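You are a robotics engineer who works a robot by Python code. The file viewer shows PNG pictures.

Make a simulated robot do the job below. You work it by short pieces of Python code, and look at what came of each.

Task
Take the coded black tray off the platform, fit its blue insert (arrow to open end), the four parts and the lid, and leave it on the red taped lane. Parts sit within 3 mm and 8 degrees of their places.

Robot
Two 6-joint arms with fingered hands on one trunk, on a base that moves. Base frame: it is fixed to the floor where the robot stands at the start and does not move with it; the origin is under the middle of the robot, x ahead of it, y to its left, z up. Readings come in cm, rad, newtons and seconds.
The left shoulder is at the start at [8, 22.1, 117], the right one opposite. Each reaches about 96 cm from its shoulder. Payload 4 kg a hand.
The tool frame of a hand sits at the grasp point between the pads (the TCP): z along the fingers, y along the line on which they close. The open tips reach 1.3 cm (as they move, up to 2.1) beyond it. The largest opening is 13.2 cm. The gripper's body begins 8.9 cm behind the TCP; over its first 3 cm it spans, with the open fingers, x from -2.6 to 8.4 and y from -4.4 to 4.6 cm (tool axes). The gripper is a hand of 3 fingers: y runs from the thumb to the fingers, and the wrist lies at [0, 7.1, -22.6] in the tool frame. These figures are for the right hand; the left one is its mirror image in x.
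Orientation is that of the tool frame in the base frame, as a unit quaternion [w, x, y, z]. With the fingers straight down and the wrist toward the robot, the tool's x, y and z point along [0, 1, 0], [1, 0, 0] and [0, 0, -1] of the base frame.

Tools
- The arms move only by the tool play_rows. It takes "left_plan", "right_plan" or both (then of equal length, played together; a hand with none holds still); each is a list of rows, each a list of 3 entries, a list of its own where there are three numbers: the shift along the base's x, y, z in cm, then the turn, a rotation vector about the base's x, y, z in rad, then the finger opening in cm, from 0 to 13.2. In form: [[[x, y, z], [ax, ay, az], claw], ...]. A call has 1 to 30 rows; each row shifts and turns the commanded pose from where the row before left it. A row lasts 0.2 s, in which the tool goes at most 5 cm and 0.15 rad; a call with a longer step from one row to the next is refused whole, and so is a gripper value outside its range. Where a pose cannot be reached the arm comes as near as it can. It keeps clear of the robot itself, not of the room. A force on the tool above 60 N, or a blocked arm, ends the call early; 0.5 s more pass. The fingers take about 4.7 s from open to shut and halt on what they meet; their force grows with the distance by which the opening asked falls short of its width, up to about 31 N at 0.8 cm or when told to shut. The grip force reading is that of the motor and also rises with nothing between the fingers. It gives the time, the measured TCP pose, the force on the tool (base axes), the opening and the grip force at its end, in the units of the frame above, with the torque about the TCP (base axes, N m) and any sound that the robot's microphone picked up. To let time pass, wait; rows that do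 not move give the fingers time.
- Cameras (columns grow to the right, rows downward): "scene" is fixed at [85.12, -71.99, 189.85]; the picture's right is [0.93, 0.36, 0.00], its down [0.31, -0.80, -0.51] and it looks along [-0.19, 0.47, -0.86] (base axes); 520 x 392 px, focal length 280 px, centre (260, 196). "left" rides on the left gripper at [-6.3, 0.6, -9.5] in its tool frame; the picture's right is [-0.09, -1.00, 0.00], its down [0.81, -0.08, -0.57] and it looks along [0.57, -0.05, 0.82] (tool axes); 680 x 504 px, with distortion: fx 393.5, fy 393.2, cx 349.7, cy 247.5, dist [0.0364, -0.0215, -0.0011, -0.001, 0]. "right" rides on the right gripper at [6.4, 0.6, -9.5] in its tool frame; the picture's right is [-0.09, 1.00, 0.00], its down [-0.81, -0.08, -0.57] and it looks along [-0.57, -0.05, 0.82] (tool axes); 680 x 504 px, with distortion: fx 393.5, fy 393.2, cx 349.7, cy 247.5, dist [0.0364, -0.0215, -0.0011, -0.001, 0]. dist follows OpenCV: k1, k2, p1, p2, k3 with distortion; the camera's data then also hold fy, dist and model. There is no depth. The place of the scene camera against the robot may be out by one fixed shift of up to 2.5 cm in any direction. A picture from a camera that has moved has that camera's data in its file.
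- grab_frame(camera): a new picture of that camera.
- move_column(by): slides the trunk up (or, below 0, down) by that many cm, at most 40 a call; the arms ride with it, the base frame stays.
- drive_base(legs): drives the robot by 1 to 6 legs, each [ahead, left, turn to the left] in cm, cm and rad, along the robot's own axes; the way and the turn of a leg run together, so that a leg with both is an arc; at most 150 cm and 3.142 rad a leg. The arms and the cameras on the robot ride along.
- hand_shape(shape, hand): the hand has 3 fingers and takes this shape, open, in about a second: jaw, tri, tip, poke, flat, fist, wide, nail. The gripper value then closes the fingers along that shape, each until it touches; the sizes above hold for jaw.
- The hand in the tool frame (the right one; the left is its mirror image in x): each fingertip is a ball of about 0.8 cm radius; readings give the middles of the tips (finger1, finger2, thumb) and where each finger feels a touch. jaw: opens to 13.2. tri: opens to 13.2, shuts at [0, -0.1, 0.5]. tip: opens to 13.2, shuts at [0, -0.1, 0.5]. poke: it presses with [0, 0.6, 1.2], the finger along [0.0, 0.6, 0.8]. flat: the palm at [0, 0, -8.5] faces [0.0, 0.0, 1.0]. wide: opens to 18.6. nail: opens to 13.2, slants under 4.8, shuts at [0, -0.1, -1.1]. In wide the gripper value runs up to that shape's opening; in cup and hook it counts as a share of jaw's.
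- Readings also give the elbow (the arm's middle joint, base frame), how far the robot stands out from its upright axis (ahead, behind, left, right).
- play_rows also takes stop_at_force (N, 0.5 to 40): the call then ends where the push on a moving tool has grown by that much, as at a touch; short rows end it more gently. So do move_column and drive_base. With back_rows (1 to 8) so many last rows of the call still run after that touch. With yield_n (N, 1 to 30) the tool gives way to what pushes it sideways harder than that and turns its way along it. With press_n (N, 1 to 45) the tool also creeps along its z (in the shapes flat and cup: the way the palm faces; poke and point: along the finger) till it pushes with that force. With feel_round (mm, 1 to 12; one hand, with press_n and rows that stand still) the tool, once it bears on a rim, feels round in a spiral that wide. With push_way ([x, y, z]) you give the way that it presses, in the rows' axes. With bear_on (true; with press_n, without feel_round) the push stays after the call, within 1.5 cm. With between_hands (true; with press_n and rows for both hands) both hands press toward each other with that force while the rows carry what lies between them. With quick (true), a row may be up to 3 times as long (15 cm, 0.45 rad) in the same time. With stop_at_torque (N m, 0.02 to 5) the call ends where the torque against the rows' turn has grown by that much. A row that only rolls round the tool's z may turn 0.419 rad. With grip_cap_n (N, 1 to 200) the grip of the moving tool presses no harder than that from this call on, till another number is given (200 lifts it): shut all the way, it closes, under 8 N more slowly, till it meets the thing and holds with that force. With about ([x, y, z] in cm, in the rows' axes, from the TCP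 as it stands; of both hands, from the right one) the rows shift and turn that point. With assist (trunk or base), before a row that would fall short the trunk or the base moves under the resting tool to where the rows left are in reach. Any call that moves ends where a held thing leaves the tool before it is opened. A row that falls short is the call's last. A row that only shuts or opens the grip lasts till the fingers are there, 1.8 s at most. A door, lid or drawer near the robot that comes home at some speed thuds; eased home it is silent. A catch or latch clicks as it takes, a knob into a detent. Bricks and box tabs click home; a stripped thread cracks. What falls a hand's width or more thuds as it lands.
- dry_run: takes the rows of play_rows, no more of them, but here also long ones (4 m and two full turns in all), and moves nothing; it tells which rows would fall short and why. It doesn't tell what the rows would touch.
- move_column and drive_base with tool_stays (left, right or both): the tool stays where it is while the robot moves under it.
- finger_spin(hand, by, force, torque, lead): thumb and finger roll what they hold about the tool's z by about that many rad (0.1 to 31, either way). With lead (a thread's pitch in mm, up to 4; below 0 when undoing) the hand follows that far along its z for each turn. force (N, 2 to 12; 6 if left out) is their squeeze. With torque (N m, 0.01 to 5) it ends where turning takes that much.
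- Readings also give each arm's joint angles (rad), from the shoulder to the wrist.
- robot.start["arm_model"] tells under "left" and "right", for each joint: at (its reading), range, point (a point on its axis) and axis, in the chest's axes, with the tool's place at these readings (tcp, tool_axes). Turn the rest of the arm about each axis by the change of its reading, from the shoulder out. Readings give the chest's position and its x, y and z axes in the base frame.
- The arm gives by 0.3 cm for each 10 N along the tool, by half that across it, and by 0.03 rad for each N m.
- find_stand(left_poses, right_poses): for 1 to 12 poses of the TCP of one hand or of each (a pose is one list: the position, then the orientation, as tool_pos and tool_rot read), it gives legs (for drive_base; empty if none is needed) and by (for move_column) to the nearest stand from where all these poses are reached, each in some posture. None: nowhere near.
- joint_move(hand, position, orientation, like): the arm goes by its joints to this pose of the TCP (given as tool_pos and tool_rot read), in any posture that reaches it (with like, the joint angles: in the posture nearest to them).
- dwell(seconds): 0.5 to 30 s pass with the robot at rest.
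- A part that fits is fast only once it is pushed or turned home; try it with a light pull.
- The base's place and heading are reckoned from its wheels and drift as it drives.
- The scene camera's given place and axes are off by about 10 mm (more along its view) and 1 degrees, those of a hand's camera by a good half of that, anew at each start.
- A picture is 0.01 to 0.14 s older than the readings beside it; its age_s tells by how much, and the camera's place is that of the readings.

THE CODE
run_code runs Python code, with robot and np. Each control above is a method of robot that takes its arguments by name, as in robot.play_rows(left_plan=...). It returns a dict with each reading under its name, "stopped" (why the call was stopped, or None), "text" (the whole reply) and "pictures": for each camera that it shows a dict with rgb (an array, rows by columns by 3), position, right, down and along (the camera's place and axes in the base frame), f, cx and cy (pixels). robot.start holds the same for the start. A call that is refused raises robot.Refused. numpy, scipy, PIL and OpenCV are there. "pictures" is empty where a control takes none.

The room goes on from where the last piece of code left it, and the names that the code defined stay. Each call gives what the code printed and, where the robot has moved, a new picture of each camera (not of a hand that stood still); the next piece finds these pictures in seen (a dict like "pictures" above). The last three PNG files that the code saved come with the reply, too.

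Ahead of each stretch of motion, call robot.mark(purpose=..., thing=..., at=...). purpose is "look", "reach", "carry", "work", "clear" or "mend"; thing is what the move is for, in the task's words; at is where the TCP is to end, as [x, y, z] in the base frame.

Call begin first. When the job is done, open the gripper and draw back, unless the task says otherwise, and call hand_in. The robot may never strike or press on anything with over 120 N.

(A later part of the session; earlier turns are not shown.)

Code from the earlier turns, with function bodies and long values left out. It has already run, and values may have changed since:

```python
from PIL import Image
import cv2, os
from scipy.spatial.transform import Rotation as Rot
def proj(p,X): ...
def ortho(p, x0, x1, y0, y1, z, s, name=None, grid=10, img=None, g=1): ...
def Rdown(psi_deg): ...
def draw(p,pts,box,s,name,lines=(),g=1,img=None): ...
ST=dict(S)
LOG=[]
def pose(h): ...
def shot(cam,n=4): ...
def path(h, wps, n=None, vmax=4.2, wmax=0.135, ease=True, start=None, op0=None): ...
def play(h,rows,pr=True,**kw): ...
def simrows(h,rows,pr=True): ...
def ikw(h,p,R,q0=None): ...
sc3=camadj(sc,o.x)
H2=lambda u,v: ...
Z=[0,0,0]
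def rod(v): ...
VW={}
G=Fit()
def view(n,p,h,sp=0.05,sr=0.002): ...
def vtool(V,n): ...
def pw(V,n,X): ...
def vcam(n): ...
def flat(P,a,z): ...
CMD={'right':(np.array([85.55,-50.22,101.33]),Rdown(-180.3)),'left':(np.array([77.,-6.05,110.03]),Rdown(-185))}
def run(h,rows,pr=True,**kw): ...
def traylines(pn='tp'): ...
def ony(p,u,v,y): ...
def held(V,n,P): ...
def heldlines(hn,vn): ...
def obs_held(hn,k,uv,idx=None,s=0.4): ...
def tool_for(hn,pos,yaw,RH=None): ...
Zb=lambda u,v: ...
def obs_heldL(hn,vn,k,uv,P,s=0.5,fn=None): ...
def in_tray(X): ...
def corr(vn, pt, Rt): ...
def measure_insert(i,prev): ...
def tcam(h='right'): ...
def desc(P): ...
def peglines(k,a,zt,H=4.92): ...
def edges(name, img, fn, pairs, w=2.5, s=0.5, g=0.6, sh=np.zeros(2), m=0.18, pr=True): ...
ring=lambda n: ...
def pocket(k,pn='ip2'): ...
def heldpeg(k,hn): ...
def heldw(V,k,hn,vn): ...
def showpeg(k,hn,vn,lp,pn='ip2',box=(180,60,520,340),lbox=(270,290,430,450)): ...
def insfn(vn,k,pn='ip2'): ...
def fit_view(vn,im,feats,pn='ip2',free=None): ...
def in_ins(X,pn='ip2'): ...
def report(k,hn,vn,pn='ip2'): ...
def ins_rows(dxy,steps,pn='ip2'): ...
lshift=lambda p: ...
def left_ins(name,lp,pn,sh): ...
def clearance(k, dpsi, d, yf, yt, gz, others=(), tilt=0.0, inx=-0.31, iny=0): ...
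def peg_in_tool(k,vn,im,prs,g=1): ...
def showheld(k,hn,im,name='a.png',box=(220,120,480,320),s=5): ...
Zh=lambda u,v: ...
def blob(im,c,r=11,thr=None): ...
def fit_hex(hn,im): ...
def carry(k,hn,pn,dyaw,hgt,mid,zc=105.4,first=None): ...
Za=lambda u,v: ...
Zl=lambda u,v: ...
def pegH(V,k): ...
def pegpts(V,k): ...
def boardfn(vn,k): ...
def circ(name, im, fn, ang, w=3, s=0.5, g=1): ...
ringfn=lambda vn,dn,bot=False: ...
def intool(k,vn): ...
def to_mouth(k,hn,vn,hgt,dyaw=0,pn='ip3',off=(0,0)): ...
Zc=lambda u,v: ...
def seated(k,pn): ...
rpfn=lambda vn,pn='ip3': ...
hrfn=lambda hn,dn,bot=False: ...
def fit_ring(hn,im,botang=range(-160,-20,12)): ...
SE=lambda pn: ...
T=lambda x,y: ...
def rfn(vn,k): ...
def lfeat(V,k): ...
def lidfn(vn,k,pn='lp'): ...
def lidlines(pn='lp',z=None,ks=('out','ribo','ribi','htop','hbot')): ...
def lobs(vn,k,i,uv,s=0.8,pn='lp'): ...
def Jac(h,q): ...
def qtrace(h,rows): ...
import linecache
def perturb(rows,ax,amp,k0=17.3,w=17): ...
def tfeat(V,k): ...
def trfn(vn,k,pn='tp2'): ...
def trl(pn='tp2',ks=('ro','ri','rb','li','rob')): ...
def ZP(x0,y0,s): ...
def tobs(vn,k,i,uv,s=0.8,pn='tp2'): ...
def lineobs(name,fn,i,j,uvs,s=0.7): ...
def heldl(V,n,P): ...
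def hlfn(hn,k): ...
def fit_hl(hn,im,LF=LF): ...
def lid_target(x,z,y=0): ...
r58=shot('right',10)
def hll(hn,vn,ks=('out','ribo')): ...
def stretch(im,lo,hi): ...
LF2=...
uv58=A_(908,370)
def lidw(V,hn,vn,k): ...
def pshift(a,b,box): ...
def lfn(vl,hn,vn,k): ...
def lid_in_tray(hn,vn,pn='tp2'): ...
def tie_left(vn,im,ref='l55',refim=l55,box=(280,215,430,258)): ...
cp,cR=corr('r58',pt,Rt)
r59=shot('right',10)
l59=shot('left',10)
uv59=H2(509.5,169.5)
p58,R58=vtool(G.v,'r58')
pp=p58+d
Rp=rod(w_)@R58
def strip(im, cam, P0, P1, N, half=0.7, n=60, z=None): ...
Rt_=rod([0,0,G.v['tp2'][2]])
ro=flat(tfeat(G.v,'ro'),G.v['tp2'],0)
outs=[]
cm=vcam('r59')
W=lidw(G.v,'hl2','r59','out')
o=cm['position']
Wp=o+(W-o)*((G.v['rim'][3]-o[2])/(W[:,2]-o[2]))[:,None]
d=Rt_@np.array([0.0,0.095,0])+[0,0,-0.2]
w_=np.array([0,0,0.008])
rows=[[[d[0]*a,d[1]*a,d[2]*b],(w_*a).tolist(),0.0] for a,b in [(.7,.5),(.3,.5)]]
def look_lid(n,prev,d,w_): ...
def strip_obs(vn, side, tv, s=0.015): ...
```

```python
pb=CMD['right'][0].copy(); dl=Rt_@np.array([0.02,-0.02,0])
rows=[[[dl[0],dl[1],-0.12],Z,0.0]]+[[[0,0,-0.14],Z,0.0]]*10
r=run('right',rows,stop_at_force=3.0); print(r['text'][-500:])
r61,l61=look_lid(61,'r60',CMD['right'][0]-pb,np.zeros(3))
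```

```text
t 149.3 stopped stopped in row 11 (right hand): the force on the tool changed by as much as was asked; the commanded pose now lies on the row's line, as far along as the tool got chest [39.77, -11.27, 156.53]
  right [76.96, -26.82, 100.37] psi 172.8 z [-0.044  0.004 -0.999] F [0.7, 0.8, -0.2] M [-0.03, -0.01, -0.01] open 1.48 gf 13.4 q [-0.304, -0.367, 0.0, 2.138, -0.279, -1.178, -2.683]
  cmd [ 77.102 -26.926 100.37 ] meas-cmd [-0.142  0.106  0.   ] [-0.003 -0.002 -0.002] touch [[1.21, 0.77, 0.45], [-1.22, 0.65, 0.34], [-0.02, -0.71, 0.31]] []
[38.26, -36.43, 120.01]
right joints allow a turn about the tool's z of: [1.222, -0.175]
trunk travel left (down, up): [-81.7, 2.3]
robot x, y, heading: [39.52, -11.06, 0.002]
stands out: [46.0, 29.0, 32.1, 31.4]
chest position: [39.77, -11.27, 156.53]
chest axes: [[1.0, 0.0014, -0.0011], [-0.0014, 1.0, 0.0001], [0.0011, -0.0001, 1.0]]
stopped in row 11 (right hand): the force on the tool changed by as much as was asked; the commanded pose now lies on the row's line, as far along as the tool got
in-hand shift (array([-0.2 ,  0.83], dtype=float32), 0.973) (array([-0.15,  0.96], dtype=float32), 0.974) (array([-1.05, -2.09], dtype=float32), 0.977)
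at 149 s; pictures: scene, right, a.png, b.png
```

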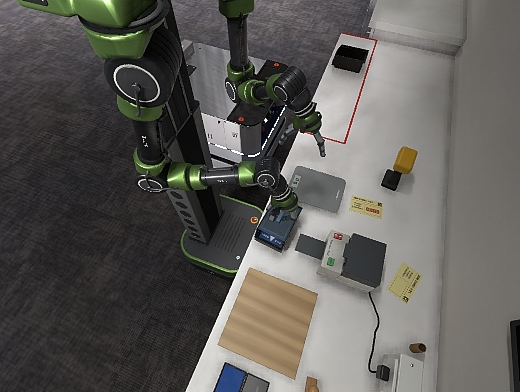

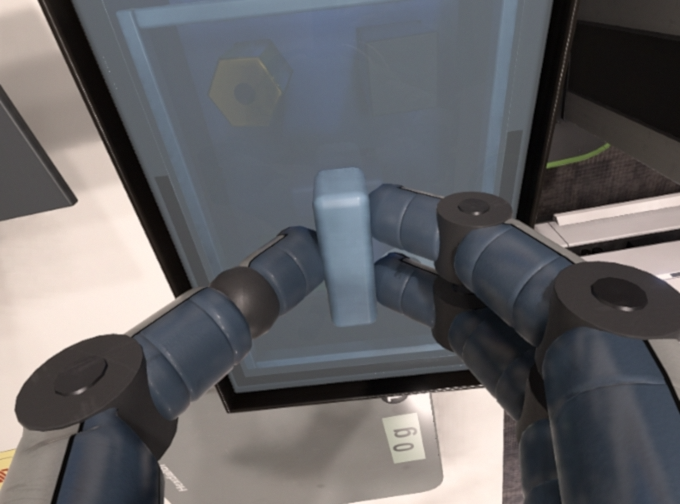

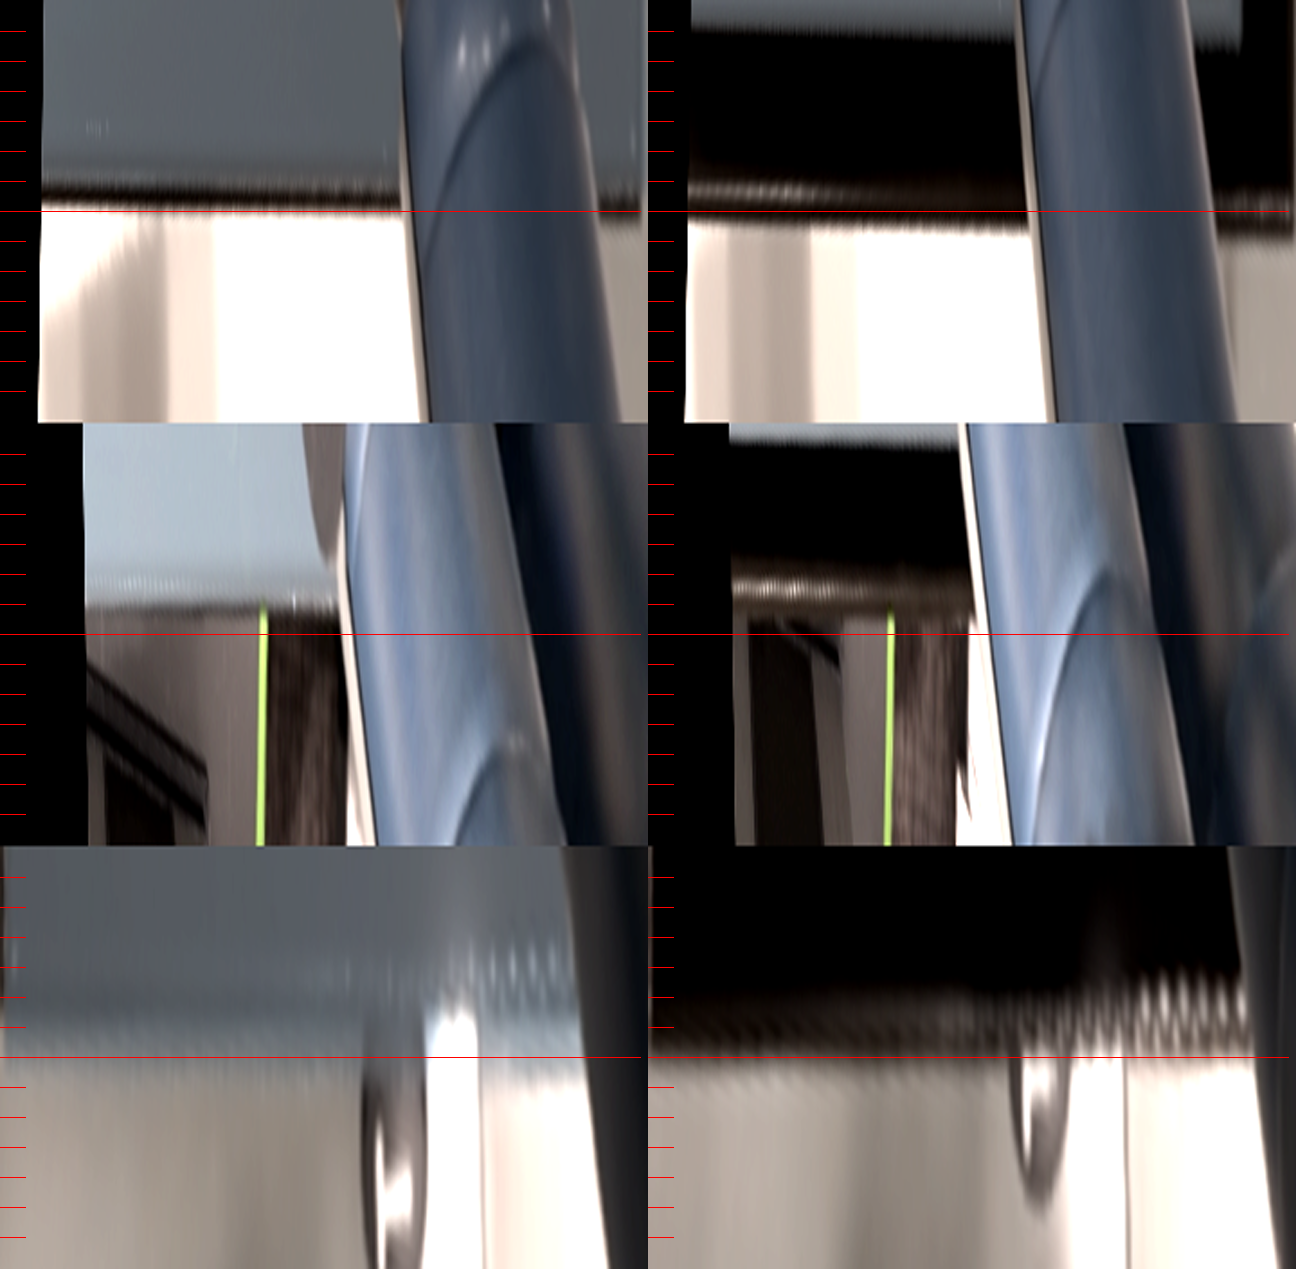

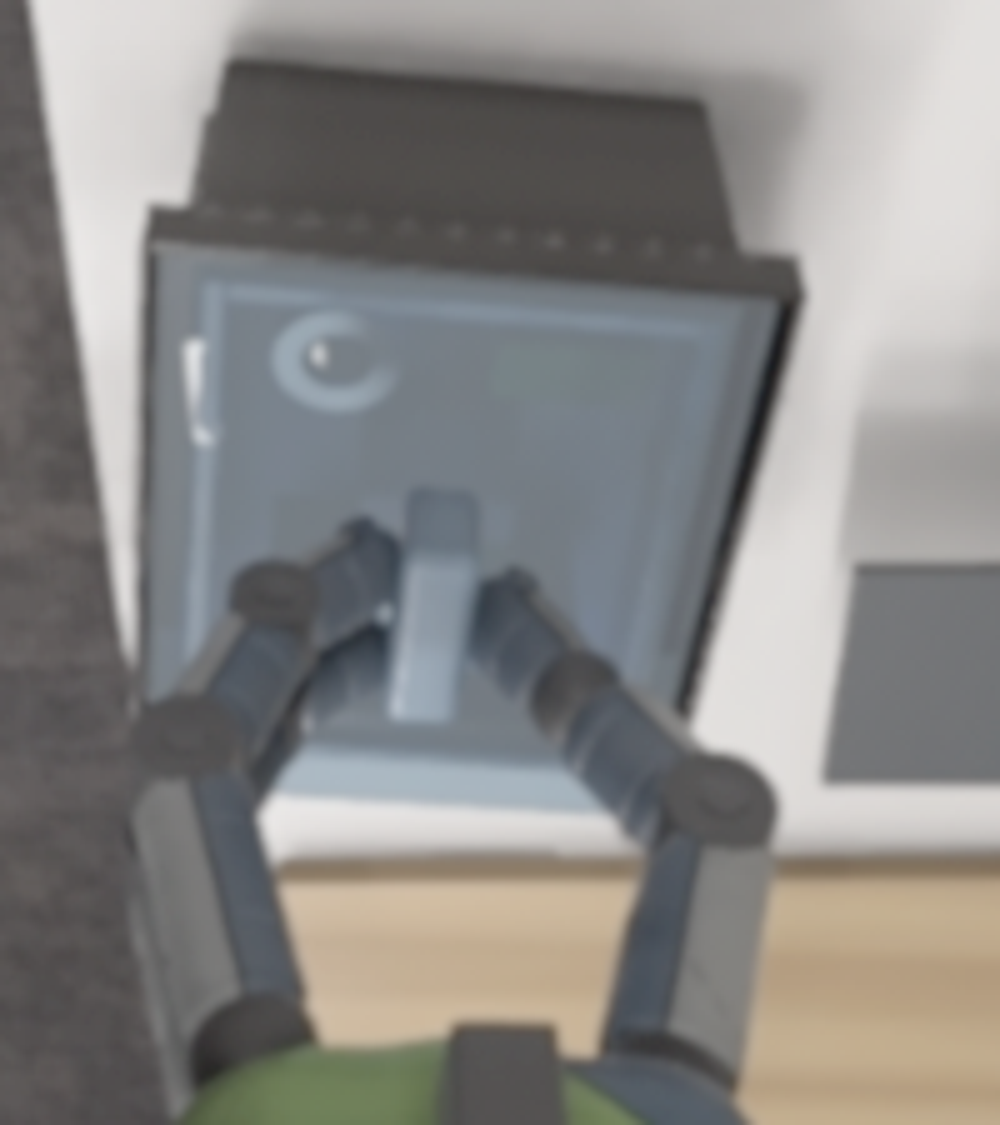

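```python
G.var('hl3',G.v['hl2'].copy(),[.1,.1,.08,.02,.02,.02])
def fit_lidview(vn,hn,im,vl=None,il=None,extra=()):
    fit_hl(hn,im,LF2)
    for w in (4,2.5):
        e1=edges(vn+' ro',im,trfn(vn,'ro'),[(2,3,.42,.92),(2,3,0,.09),(2,1,.02,.55),(2,1,.7,.85)]+list(extra),w=w,g=0.6,s=0.4); G.solve(['v'+vn],w<3)
    print(e1(G.v).round(1))
strip_obs('r61','N',[(.15,-.06),(.48,-.06)])
fit_lidview('r61','hl3',r61); lid_in_tray('hl3','r61')
draw(vcam('r61'),[],(30,0,600,430),2.4,'a.png',lines=[],g=1,img=stretch(r61['rgb'],40,150))
draw(vcam('r61'),[],(30,0,600,430),2.4,'b.png',lines=hll('hl3','r61')+trl(ks=('ro','rb','li')),g=0.6)
```

```text
rms 1.4 ; worst: [('hl3 lout', 4.8), ('hl3 lribo', 3.0)]
hl3 [-0.1168, -0.0677, 1.4974, 0.046, 0.0002, -0.0094] sd [0.019, 0.011, 0.009, 0.004, 0.002, 0.003]
[array([ 0.1, -0.4, -0.4,  0.2,  0.1, -0.1,  0.3, -0.1, -1.7,  4.8]), array([-0.1,  0.2, -0.3,  0.3, -3. ,  2.7])]
rms 1.43 ; worst: [('r61 ro', 5.0), ('prior vr61', 2.2)]
[ 0.5 -0.3 -0.3 -0.1 -0.1  1.2  0.4 -5. ]
lid corners in tray
 [[ 7.887 -5.223 98.701]
 [-6.566 -5.298 98.576]
 [-6.621  5.244 98.701]
 [ 7.831  5.319 98.826]] centre [ 0.633  0.01  98.701] yaw 0.3
at 149 s; pictures: a.png, b.png
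```

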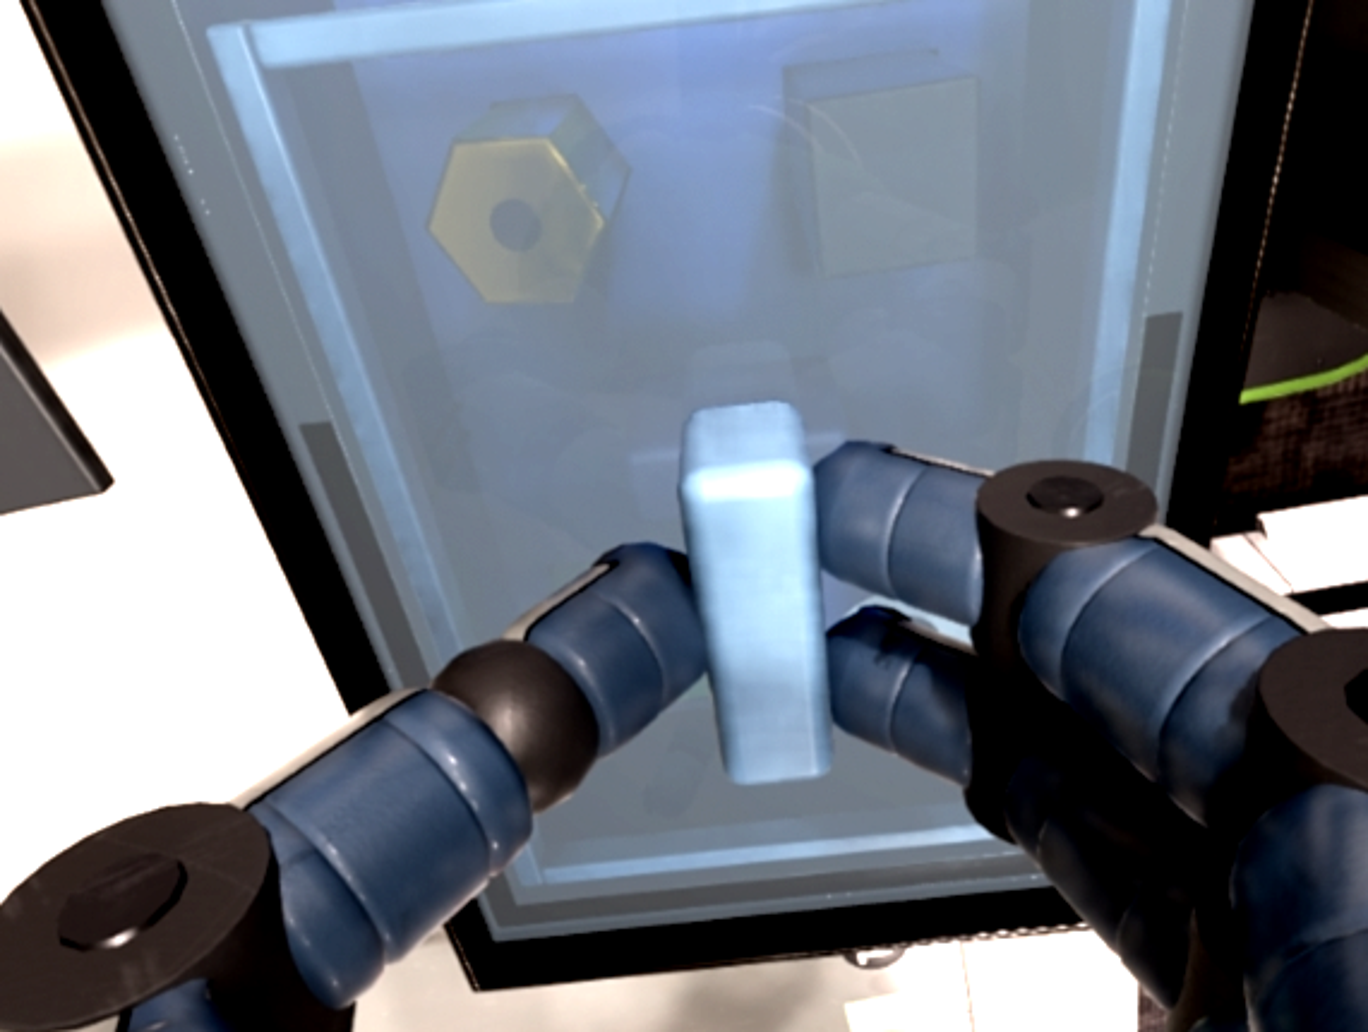

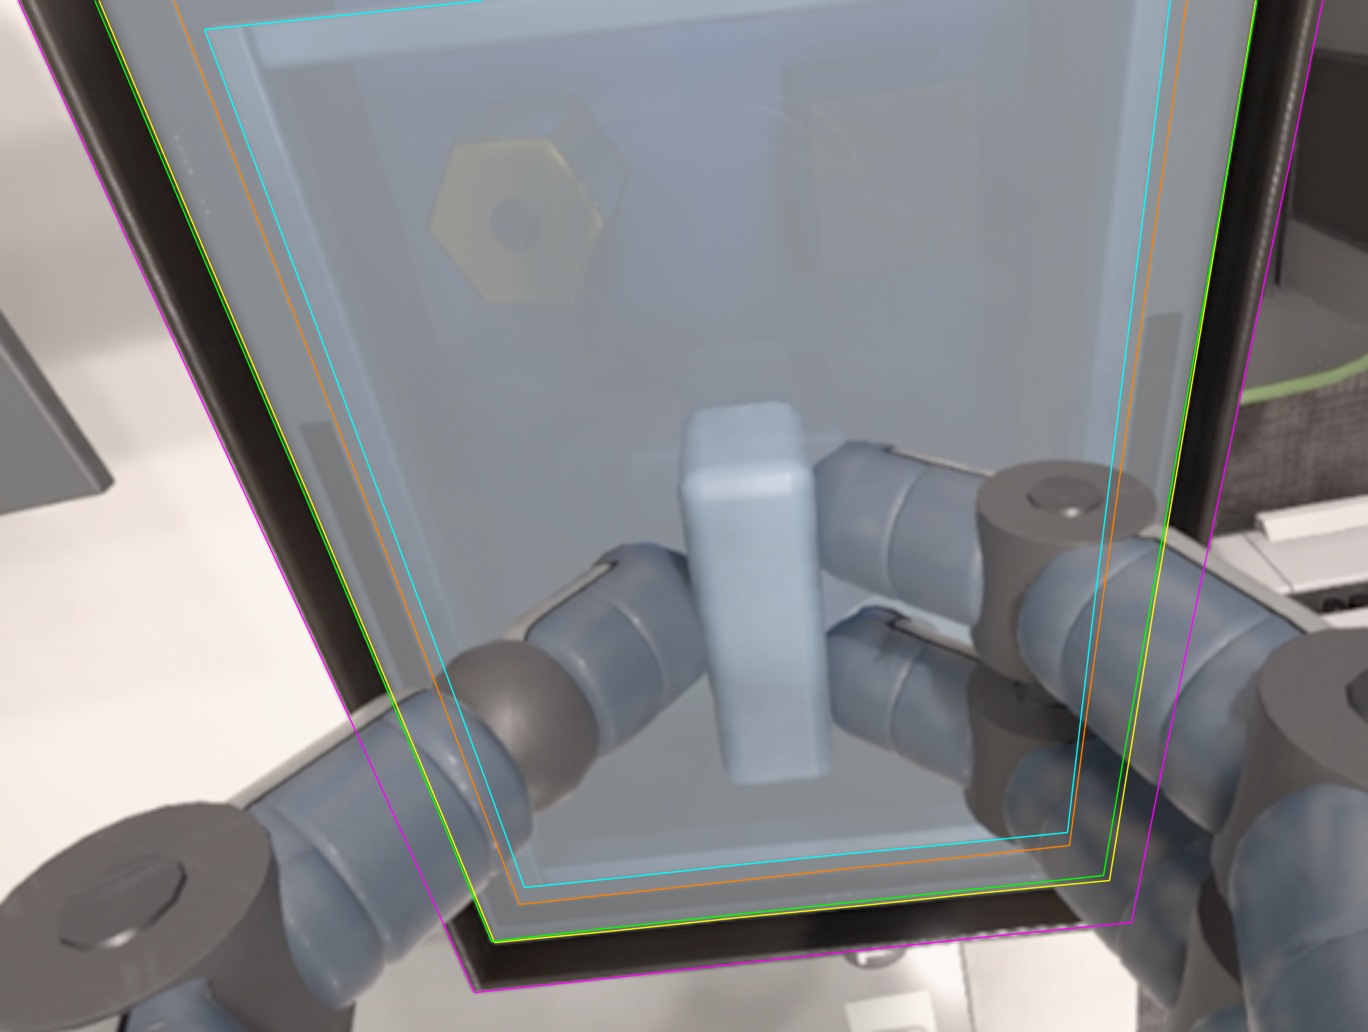

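```python
robot.mark(purpose='work',thing='lid',at=[77.0,-26.85,100.2])
r=run('right',[[Z,Z,0.0]]*3,press_n=15,push_way=[0,0,-1]); print(r['text'][-420:]); print([k for k in r.keys()])
r62=shot('right',8); view('r62',r62,'right',0.15,0.005); l62=shot('left',8)
print('in-hand shift',pshift(r61,r62,(305,160,380,215)),'left pic',pshift(l61,l62,(280,215,430,258)),pshift(l61,l62,(320,365,375,385)))
draw(vcam('r62'),[],(30,0,600,430),2.4,'a.png',lines=[],g=1,img=stretch(r62['rgb'],40,150))
```

```text
t 150.0 stopped None chest [39.77, -11.43, 156.48]
  right [77.06, -26.75, 100.28] psi 172.6 z [-0.039  0.005 -0.999] F [-0.3, -2.0, 13.9] M [0.02, 0.01, -0.03] open 1.54 gf 13.3 q [-0.305, -0.367, 0.0, 2.131, -0.283, -1.168, -2.677]
  cmd [ 77.102 -26.926 100.37 ] meas-cmd [-0.042  0.176 -0.09 ] [-0.002 -0.006 -0.005] touch [[1.06, 0.7, 0.25], [-1.14, 0.7, 0.43], [0.0, -0.64, 0.33]] []
ht_joint angles: [-0.305, -0.367, 0.0, 2.131, -0.283, -1.168, -2.677]
right_elbow: [38.26, -36.43, 120.01]
right joints allow a turn about the tool's z of: [1.396, -0.175]
trunk travel left (down, up): [-81.7, 2.3]
robot x, y, heading: [39.52, -11.06, 0.002]
stands out: [45.8, 29.0, 32.1, 31.4]
chest position: [39.77, -11.43, 156.48]
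chest axes: [[1.0, 0.0012, 0.0002], [-0.0012, 1.0, 0.0001], [-0.0002, -0.0001, 1.0]]
['stopped', 'text', 'time_s', 'left_tool_pos', 'left_tool_rot', 'left_force', 'left_mean force', 'left_moment', 'left_opening', 'left_grasp_force', 'left_shape', 'left_fingertips', 'left_joint angles', 'left_elbow', 'right_tool_pos', 'right_tool_rot', 'right_force', 'right_mean force', 'right_moment', 'right_opening', 'right_grasp_force', 'right_shape', 'right_fingertips', 'right_touch', 'right_joint angles', 'right_elbow', "right joints allow a turn about the tool's z of", 'trunk travel left (down, up)', 'robot x, y, heading', 'stands out', 'chest position', 'chest axes', 'pictures']
in-hand shift (array([-0.21,  1.57], dtype=float32), 0.99) left pic (array([ 0.93, -0.35], dtype=float32), 0.992) (array([ 5.82, -0.72], dtype=float32), 0.98)
at 150 s; pictures: scene, a.png
```

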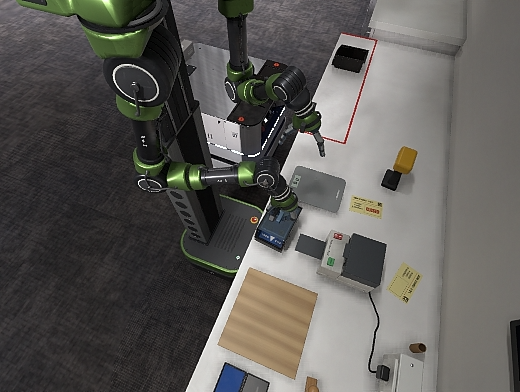

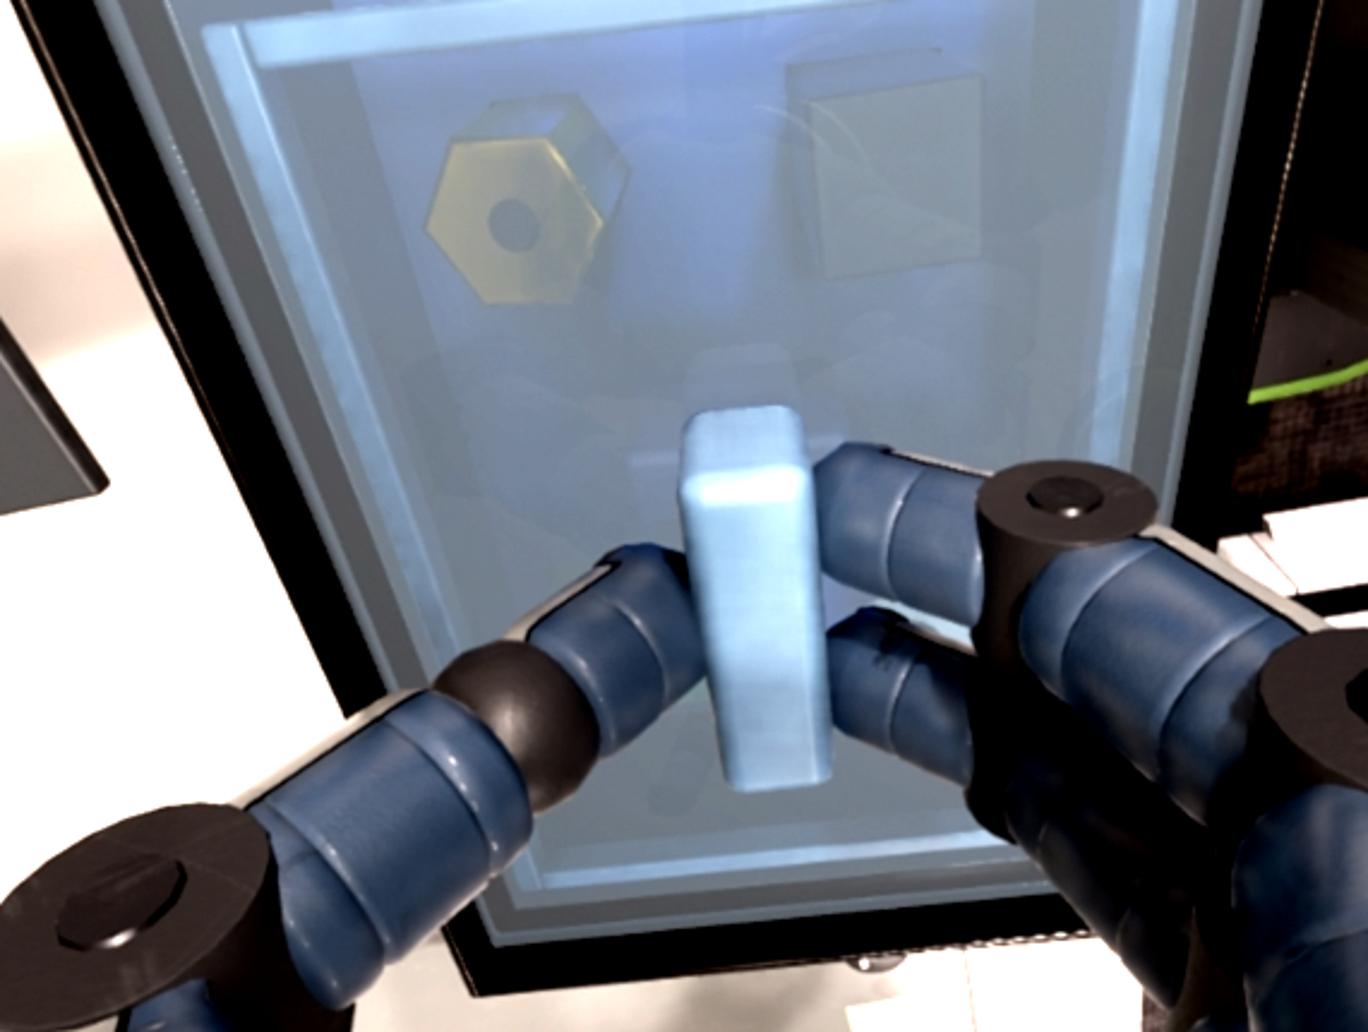

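```python
for L in LOG[:16]:
    print(L.get('time_s'),L.get('left_tool_pos'),'F',L.get('left_force'),L.get('left_mean force'),'M',L.get('left_moment'),'op',L.get('left_opening'),L.get('left_grasp_force'),L.get('left_fingertips'),L.get('left_touch'),L.get('stopped') and L['stopped'][:30])
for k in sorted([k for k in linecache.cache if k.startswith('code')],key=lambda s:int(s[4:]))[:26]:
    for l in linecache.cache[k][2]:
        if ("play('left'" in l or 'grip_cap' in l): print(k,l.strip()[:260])
print([(L['time_s'],L['right_force'][2],L.get('right_mean force')) for L in LOG if L.get('right_grasp_force',0)>5])
```

```text
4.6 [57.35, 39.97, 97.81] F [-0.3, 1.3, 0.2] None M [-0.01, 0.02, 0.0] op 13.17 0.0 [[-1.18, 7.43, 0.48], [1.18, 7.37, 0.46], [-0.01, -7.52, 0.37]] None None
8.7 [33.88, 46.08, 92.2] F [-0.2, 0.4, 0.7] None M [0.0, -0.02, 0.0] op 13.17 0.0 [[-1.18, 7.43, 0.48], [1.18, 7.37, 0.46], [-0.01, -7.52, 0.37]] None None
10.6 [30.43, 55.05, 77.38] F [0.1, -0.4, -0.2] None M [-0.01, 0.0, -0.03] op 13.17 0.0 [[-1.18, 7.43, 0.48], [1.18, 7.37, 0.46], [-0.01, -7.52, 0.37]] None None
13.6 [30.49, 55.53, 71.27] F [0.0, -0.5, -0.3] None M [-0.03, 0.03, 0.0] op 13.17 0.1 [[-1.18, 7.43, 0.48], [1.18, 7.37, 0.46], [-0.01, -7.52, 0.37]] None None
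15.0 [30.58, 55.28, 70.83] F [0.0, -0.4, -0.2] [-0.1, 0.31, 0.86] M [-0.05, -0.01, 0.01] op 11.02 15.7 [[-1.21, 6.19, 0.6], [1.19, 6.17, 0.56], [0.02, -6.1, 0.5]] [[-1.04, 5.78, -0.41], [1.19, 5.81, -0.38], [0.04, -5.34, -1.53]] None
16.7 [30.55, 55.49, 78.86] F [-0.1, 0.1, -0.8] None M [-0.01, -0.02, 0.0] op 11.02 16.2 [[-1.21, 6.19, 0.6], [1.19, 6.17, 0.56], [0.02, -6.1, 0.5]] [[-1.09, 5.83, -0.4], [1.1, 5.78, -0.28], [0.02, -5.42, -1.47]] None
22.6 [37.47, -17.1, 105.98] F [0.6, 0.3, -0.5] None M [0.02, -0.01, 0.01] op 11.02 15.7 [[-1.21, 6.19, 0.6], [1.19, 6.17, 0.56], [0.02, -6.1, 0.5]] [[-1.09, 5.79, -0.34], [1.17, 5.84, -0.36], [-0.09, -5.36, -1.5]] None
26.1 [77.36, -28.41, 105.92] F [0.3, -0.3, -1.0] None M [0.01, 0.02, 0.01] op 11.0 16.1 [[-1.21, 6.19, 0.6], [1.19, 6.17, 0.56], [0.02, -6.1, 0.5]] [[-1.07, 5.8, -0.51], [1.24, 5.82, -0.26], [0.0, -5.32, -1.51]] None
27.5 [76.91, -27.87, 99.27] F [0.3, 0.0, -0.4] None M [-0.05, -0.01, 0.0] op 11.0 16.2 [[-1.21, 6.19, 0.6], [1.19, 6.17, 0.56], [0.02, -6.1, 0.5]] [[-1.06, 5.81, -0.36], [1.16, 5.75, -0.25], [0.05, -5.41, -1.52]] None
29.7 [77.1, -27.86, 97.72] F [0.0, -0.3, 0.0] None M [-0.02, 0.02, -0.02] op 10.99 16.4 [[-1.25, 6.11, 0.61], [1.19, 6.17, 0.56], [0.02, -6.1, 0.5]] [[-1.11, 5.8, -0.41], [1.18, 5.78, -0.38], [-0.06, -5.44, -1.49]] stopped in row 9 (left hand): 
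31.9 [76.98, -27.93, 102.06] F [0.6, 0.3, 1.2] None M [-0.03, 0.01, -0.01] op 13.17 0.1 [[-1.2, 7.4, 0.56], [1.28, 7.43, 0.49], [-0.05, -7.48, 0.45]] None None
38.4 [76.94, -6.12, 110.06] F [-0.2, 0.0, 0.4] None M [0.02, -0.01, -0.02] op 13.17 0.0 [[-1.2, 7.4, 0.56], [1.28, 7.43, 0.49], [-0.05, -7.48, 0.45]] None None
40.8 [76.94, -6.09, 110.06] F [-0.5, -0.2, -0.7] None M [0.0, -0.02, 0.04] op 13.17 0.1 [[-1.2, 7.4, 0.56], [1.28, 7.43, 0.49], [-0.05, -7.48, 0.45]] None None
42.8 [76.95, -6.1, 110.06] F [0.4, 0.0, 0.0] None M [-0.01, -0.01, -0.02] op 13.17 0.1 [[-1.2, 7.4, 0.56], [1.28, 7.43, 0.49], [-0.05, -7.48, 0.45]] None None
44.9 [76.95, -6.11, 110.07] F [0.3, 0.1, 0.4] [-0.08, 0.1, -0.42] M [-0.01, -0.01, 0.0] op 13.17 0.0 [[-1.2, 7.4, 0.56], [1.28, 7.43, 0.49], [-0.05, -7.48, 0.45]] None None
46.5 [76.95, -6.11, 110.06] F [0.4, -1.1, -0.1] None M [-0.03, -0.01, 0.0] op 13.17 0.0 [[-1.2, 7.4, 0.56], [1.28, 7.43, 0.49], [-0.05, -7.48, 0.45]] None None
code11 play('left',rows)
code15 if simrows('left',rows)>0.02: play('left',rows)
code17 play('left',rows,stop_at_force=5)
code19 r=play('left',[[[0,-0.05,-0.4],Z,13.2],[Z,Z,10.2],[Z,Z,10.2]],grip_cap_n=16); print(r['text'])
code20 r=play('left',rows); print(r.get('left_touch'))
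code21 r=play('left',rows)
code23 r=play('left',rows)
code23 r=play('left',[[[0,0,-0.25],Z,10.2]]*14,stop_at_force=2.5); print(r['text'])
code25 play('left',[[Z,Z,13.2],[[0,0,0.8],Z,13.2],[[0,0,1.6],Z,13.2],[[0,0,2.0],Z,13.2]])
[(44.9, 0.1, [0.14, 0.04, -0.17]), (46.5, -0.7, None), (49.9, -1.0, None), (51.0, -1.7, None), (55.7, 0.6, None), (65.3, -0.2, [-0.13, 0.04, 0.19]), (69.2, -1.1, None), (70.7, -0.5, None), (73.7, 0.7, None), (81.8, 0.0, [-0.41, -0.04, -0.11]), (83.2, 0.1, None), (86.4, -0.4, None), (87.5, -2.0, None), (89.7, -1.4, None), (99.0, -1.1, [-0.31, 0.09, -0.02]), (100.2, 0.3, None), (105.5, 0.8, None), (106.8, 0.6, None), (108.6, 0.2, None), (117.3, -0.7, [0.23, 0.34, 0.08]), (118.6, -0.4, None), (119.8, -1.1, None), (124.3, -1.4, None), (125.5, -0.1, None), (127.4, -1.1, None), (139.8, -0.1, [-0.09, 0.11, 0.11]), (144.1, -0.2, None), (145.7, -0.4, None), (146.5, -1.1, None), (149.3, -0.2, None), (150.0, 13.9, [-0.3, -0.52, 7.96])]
at 150 s; pictures: none, as the robot has not moved
```

```python
s62=shot('scene',10)
ortho(sc3,60,105,-40,115,91.7,9,'a.png',grid=5,img=s62['rgb'],g=0.9)
ql=np.array(ST['left_joint angles']); print(ql,CMD['left'][0],pose('left')[0],vtool(G.v,'l58')[0],G.v['armL'])
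Rl=vtool(G.v,'l58')[1]; print(Rl[:,2],np.degrees(np.arctan2(Rl[1,1],Rl[0,1])),pose('left')[1][:,2],CMD['left'][1][:,2])
PG=lid_target(-0.4,97.7,-0.15); print(PG)
for z in (97.7,103,107): print(z,ikw('left',[PG[0],PG[1],z],-186.55,ql))
q=ql
for P_,psi in (((78,0,106),-135),((80,38,104),-90),((80,38,97.6),-90),((80,42,97.6),-90),((80,38,97.6),-120),((80,38,97.6),-150),((80,38,97.6),-180)):
    q,e,m,el=ikw('left',P_,psi,q); print(P_,psi,q.round(2),round(e,3),round(m,2),el.round(0))
```

```text
[-0.637 -0.133  0.     2.41  -0.344 -1.646 -2.735] [ 77.    -6.05 115.53] [ 76.76  -6.   115.68] [ 76.952  -6.059 115.54 ] [-0.047  0.026  0.115]
[-0.002  0.002 -1.   ] 174.85139952761233 [ 0.006 -0.    -1.   ] [ 0.  0. -1.]
[ 77.009 -27.841  97.7  ]
97.7 (array([-1.034,  0.152,  0.   ,  1.534, -0.562, -1.268, -2.167]), np.float64(5.851173702634478e-06), np.float64(0.7389065001296622), array([ 52.357,   2.521, 120.052]))
103 (array([-1.034,  0.164,  0.   ,  1.674, -0.543, -1.397, -2.249]), np.float64(1.0109199916632896e-06), np.float64(0.610162035227984), array([ 52.578,   2.157, 120.165]))
107 (array([-1.034,  0.187,  0.   ,  1.763, -0.535, -1.493, -2.308]), np.float64(5.470917399922991e-07), np.float64(0.514075253848356), array([ 52.998,   1.456, 120.398]))
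(78, 0, 106) -135 [-0.55 -0.18  0.    2.15 -0.68 -1.73 -2.  ] 0.0 0.28 [ 45.  12. 119.]
(80, 38, 104) -90 [ 0.56  0.02  0.    1.87 -0.58 -1.49 -2.21] 0.0 0.51 [ 52.  13. 119.]
(80, 38, 97.6) -90 [ 0.56  0.    0.    1.71 -0.6  -1.34 -2.1 ] 0.0 0.67 [ 51.  13. 119.]
(80, 42, 97.6) -90 [ 0.64  0.06  0.    1.64 -0.57 -1.29 -2.17] 0.0 0.72 [ 52.  14. 119.]
(80, 38, 97.6) -120 [ 0.63 -0.06  0.    1.78 -0.3  -1.08 -2.67] 0.0 0.33 [ 49.  12. 119.]
(80, 38, 97.6) -150 [ 0.73 -0.07  0.    1.79  0.16 -1.04 -3.39] 0.0 -0.38 [ 48.  11. 119.]
(80, 38, 97.6) -180 [ 0.82 -0.02  0.    1.74  0.52 -1.24 -4.01] 0.0 -1.01 [ 50.  13. 119.]
at 150 s; pictures: a.png
```

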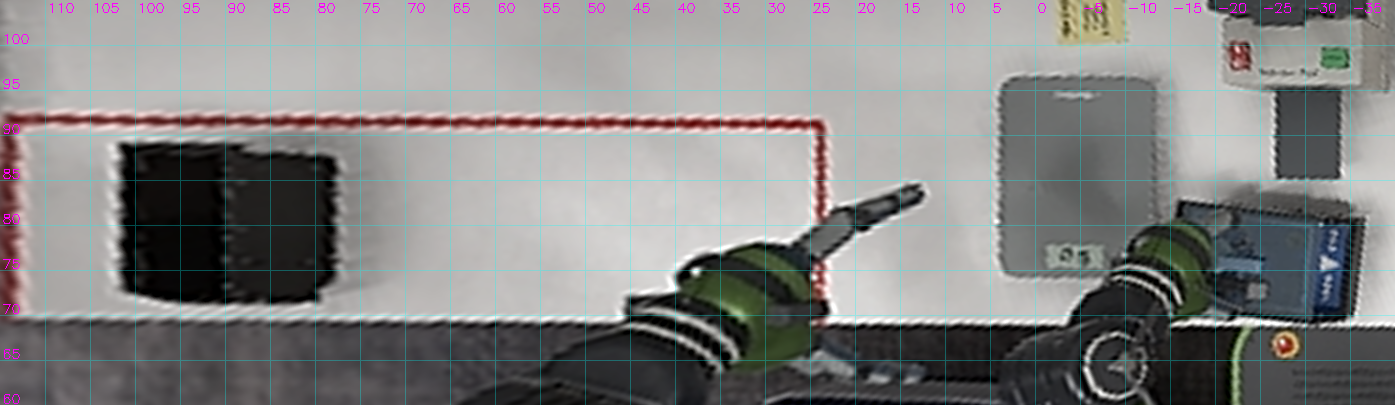

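```python
g_=robot.grab_frame(camera='right'); print({k:g_[k] for k in g_ if k in('right_force','right_tool_pos','time_s','left_tool_pos')})
pr_,Rr_=CMD['right']; pr_=pr_.copy()
rr=path('right',[(pr_+[0,0,2.6],None,3.0),(pr_+[0.3,-9,7.5],165,3.0),((79,-54,111),140,3.0)],start=(pr_,Rr_),op0=3.0,vmax=3.6,wmax=0.1)
pl,Rl=vtool(G.v,'l58'); cpl=CMD['left'][0]+(np.array([PG[0],PG[1],103.0])-pl); cRl=Rdown(-186.55)@Rl.T@CMD['left'][1]
cRl=Rot.from_matrix([cRl,Rdown(-186.5)]).mean().as_matrix()
lr=[[Z,Z,13.2]]*4+path('left',[(cpl+[0,5,5],cRl,13.2),(cpl,cRl,13.2)],start=CMD['left'],vmax=3.0)
print(len(rr),len(lr),cpl); simrows('right',rr); simrows('left',lr)
n=max(len(lr),len(rr)); rr2=rr+[[Z,Z,3.0]]*(n-len(rr))
print(np.c_[pr_+np.cumsum([a[0] for a in rr2],0),CMD['left'][0]+np.cumsum([a[0] for a in lr],0)].round(1))
print(robot.dry_run(left_plan=lr,right_plan=rr2)['text'])
```

```text
{}
12 14 [ 77.057 -27.832 102.99 ]
margins [0.32, 0.31, 0.29, 0.2, 0.11, 0.07, 0.05, 0.02, 0.01, -0.0, -0.0, -0.0] q end [ 0.54 -0.13  2.24 -0.11 -1.42 -3.  ] elbow [ 47. -33. 119.]
margins [0.16, 0.16, 0.16, 0.16, 0.18, 0.23, 0.3, 0.38, 0.43, 0.46, 0.5, 0.55, 0.59, 0.61] q end [-1.04  0.16  1.68 -0.55 -1.4  -2.25] elbow [ 52.   2. 120.]
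[[ 77.1 -26.9 101.6  77.   -6.  115.5]
 [ 77.1 -27.  103.4  77.   -6.  115.5]
 [ 77.2 -28.9 105.3  77.   -6.  115.5]
 [ 77.3 -32.2 106.7  77.   -6.  115.5]
 [ 77.4 -35.6 107.8  77.   -7.2 115.3]
 [ 77.5 -38.5 108.6  77.   -9.5 114.7]
 [ 77.7 -41.4 109.3  77.  -12.5 113.7]
 [ 78.  -44.4 110.   77.  -15.4 112.4]
 [ 78.3 -47.5 110.5  77.1 -18.2 110.9]
 [ 78.6 -50.6 110.9  77.1 -20.8 109.3]
 [ 78.9 -52.9 111.   77.1 -23.3 107.6]
 [ 79.  -54.  111.   77.1 -25.6 105.5]
 [ 79.  -54.  111.   77.1 -27.1 103.9]
 [ 79.  -54.  111.   77.1 -27.8 103. ]]
every row is in reach
left fingertips at the last pose, as now bent (base frame): [[69.7, -25.8, 102.5], [69.5, -28.2, 102.5], [84.4, -28.7, 102.7]]
right fingertips at the last pose, as now bent (base frame): [[77.1, -54.0, 109.8], [78.7, -52.1, 109.7], [79.9, -54.7, 109.9]]
at 150 s; pictures: scene
```

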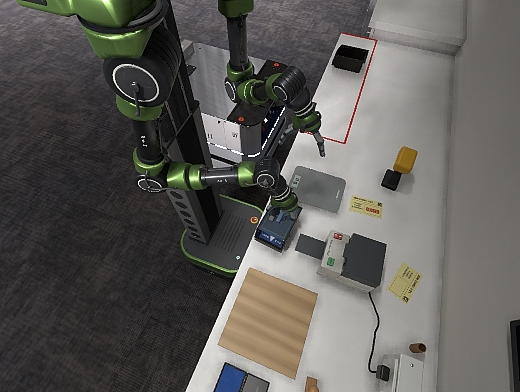

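```python
ps=pr_+[0,0,0.0]
rr=path('right',[(ps+[0,0,2.6],None,3.0),(ps+[-0.5,-9,7.0],155,3.0),((73,-58,110),105,3.0)],start=(ps,Rr_),op0=3.0,vmax=3.6,wmax=0.12)
m=simrows('right',rr); n=max(len(lr),len(rr)); print(len(rr),len(lr))
rr2=rr+[[Z,Z,3.0]]*(n-len(rr)); lr2=lr+[[Z,Z,13.2]]*(n-len(lr))
gap=(CMD['left'][0]+np.cumsum([a[0] for a in lr2],0))-(ps+np.cumsum([a[0] for a in rr2],0)); print(gap[:,1].round(0))
assert m>0.08 and gap[:,1].min()>19
robot.mark(purpose='clear',thing='lid',at=[73,-58,110])
r=play('right',[[[0,0,0.3],Z,0.0],[Z,Z,3.0]])
```

```text
margins [0.32, 0.33, 0.3, 0.25, 0.22, 0.21, 0.21, 0.21, 0.22, 0.23, 0.25, 0.28, 0.31, 0.32] q end [ 0.63 -0.16  2.25 -0.42 -1.51 -2.56] elbow [ 46. -32. 119.]
14 14
[21. 21. 23. 27. 29. 30. 29. 29. 29. 29. 29. 30. 30. 30.]
t 151.7 stopped None chest [39.79, -11.41, 156.46]
  right [76.95, -26.7, 100.33] psi 172.6 z [-0.038  0.004 -0.999] F [-3.0, 0.8, 8.9] M [-0.04, -0.18, -0.01] open 3.11 gf 0.0 q [-0.309, -0.37, 0.0, 2.135, -0.286, -1.169, -2.672]
at 152 s; pictures: scene, right
```

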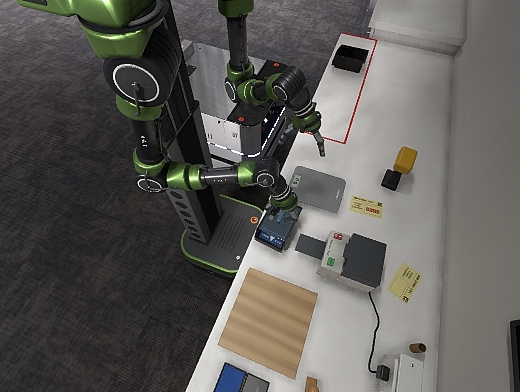

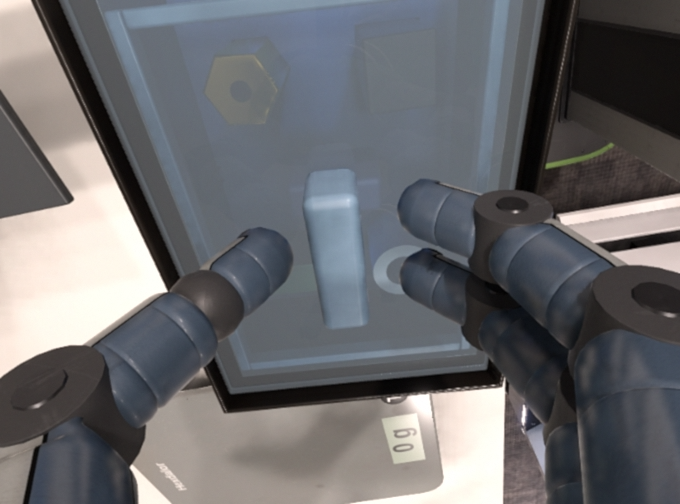

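```python
r63=shot('right',8); view('r63',r63,'right',0.15,0.005); l63=shot('left',8)
G.var('hl4',G.v['hl3']+[0,-0.25,-0.03,0,0,0],[.15,.2,.1,.02,.02,.02])
G.v['vr63']=np.zeros(6)
LF2={'out':[(0,1,.42,.92),(3,2,.55,.9),(0,3,0.02,.45),(0,3,.6,.95)],'ribo':[(0,1,.4,1),(3,2,.6,.95),(1,2,0.05,.25)]}
fit_lidview('r63','hl4',r63); lid_in_tray('hl4','r63')
draw(vcam('r63'),[],(20,0,600,430),2.4,'a.png',lines=[],g=0.6)
draw(vcam('r63'),[],(20,0,600,430),2.4,'b.png',lines=hll('hl4','r63')+trl(ks=('ro','rb')),g=0.6)
```

```text
rms 1.77 ; worst: [('hl4 lout', 3.1), ('hl4 lribo', 5.3)]
hl4 [-0.1345, -0.3407, 1.4077, 0.0465, 0.003, 0.0008] sd [0.026, 0.024, 0.013, 0.006, 0.002, 0.007]
[array([ 3.1,  1.3,  0.2, -0.9,  0.4, -0.3, -0. , -0.2]), array([-3.3, -5.3,  1.2,  0.1, -1.9,  2.3])]
  no edge (2, 3, 0, 0.09)
  no edge (2, 1, 0.02, 0.55)
  no edge (2, 1, 0.02, 0.55)
rms 0.38 ; worst: []
[ 0.1 -0.  -0.1  0.1  0.9 -0.9]
lid corners in tray
 [[ 7.967 -5.592 98.829]
 [-6.484 -5.389 98.874]
 [-6.337  5.153 98.802]
 [ 8.115  4.95  98.757]] centre [ 0.815 -0.219 98.815] yaw -0.81
at 152 s; pictures: a.png, b.png
```

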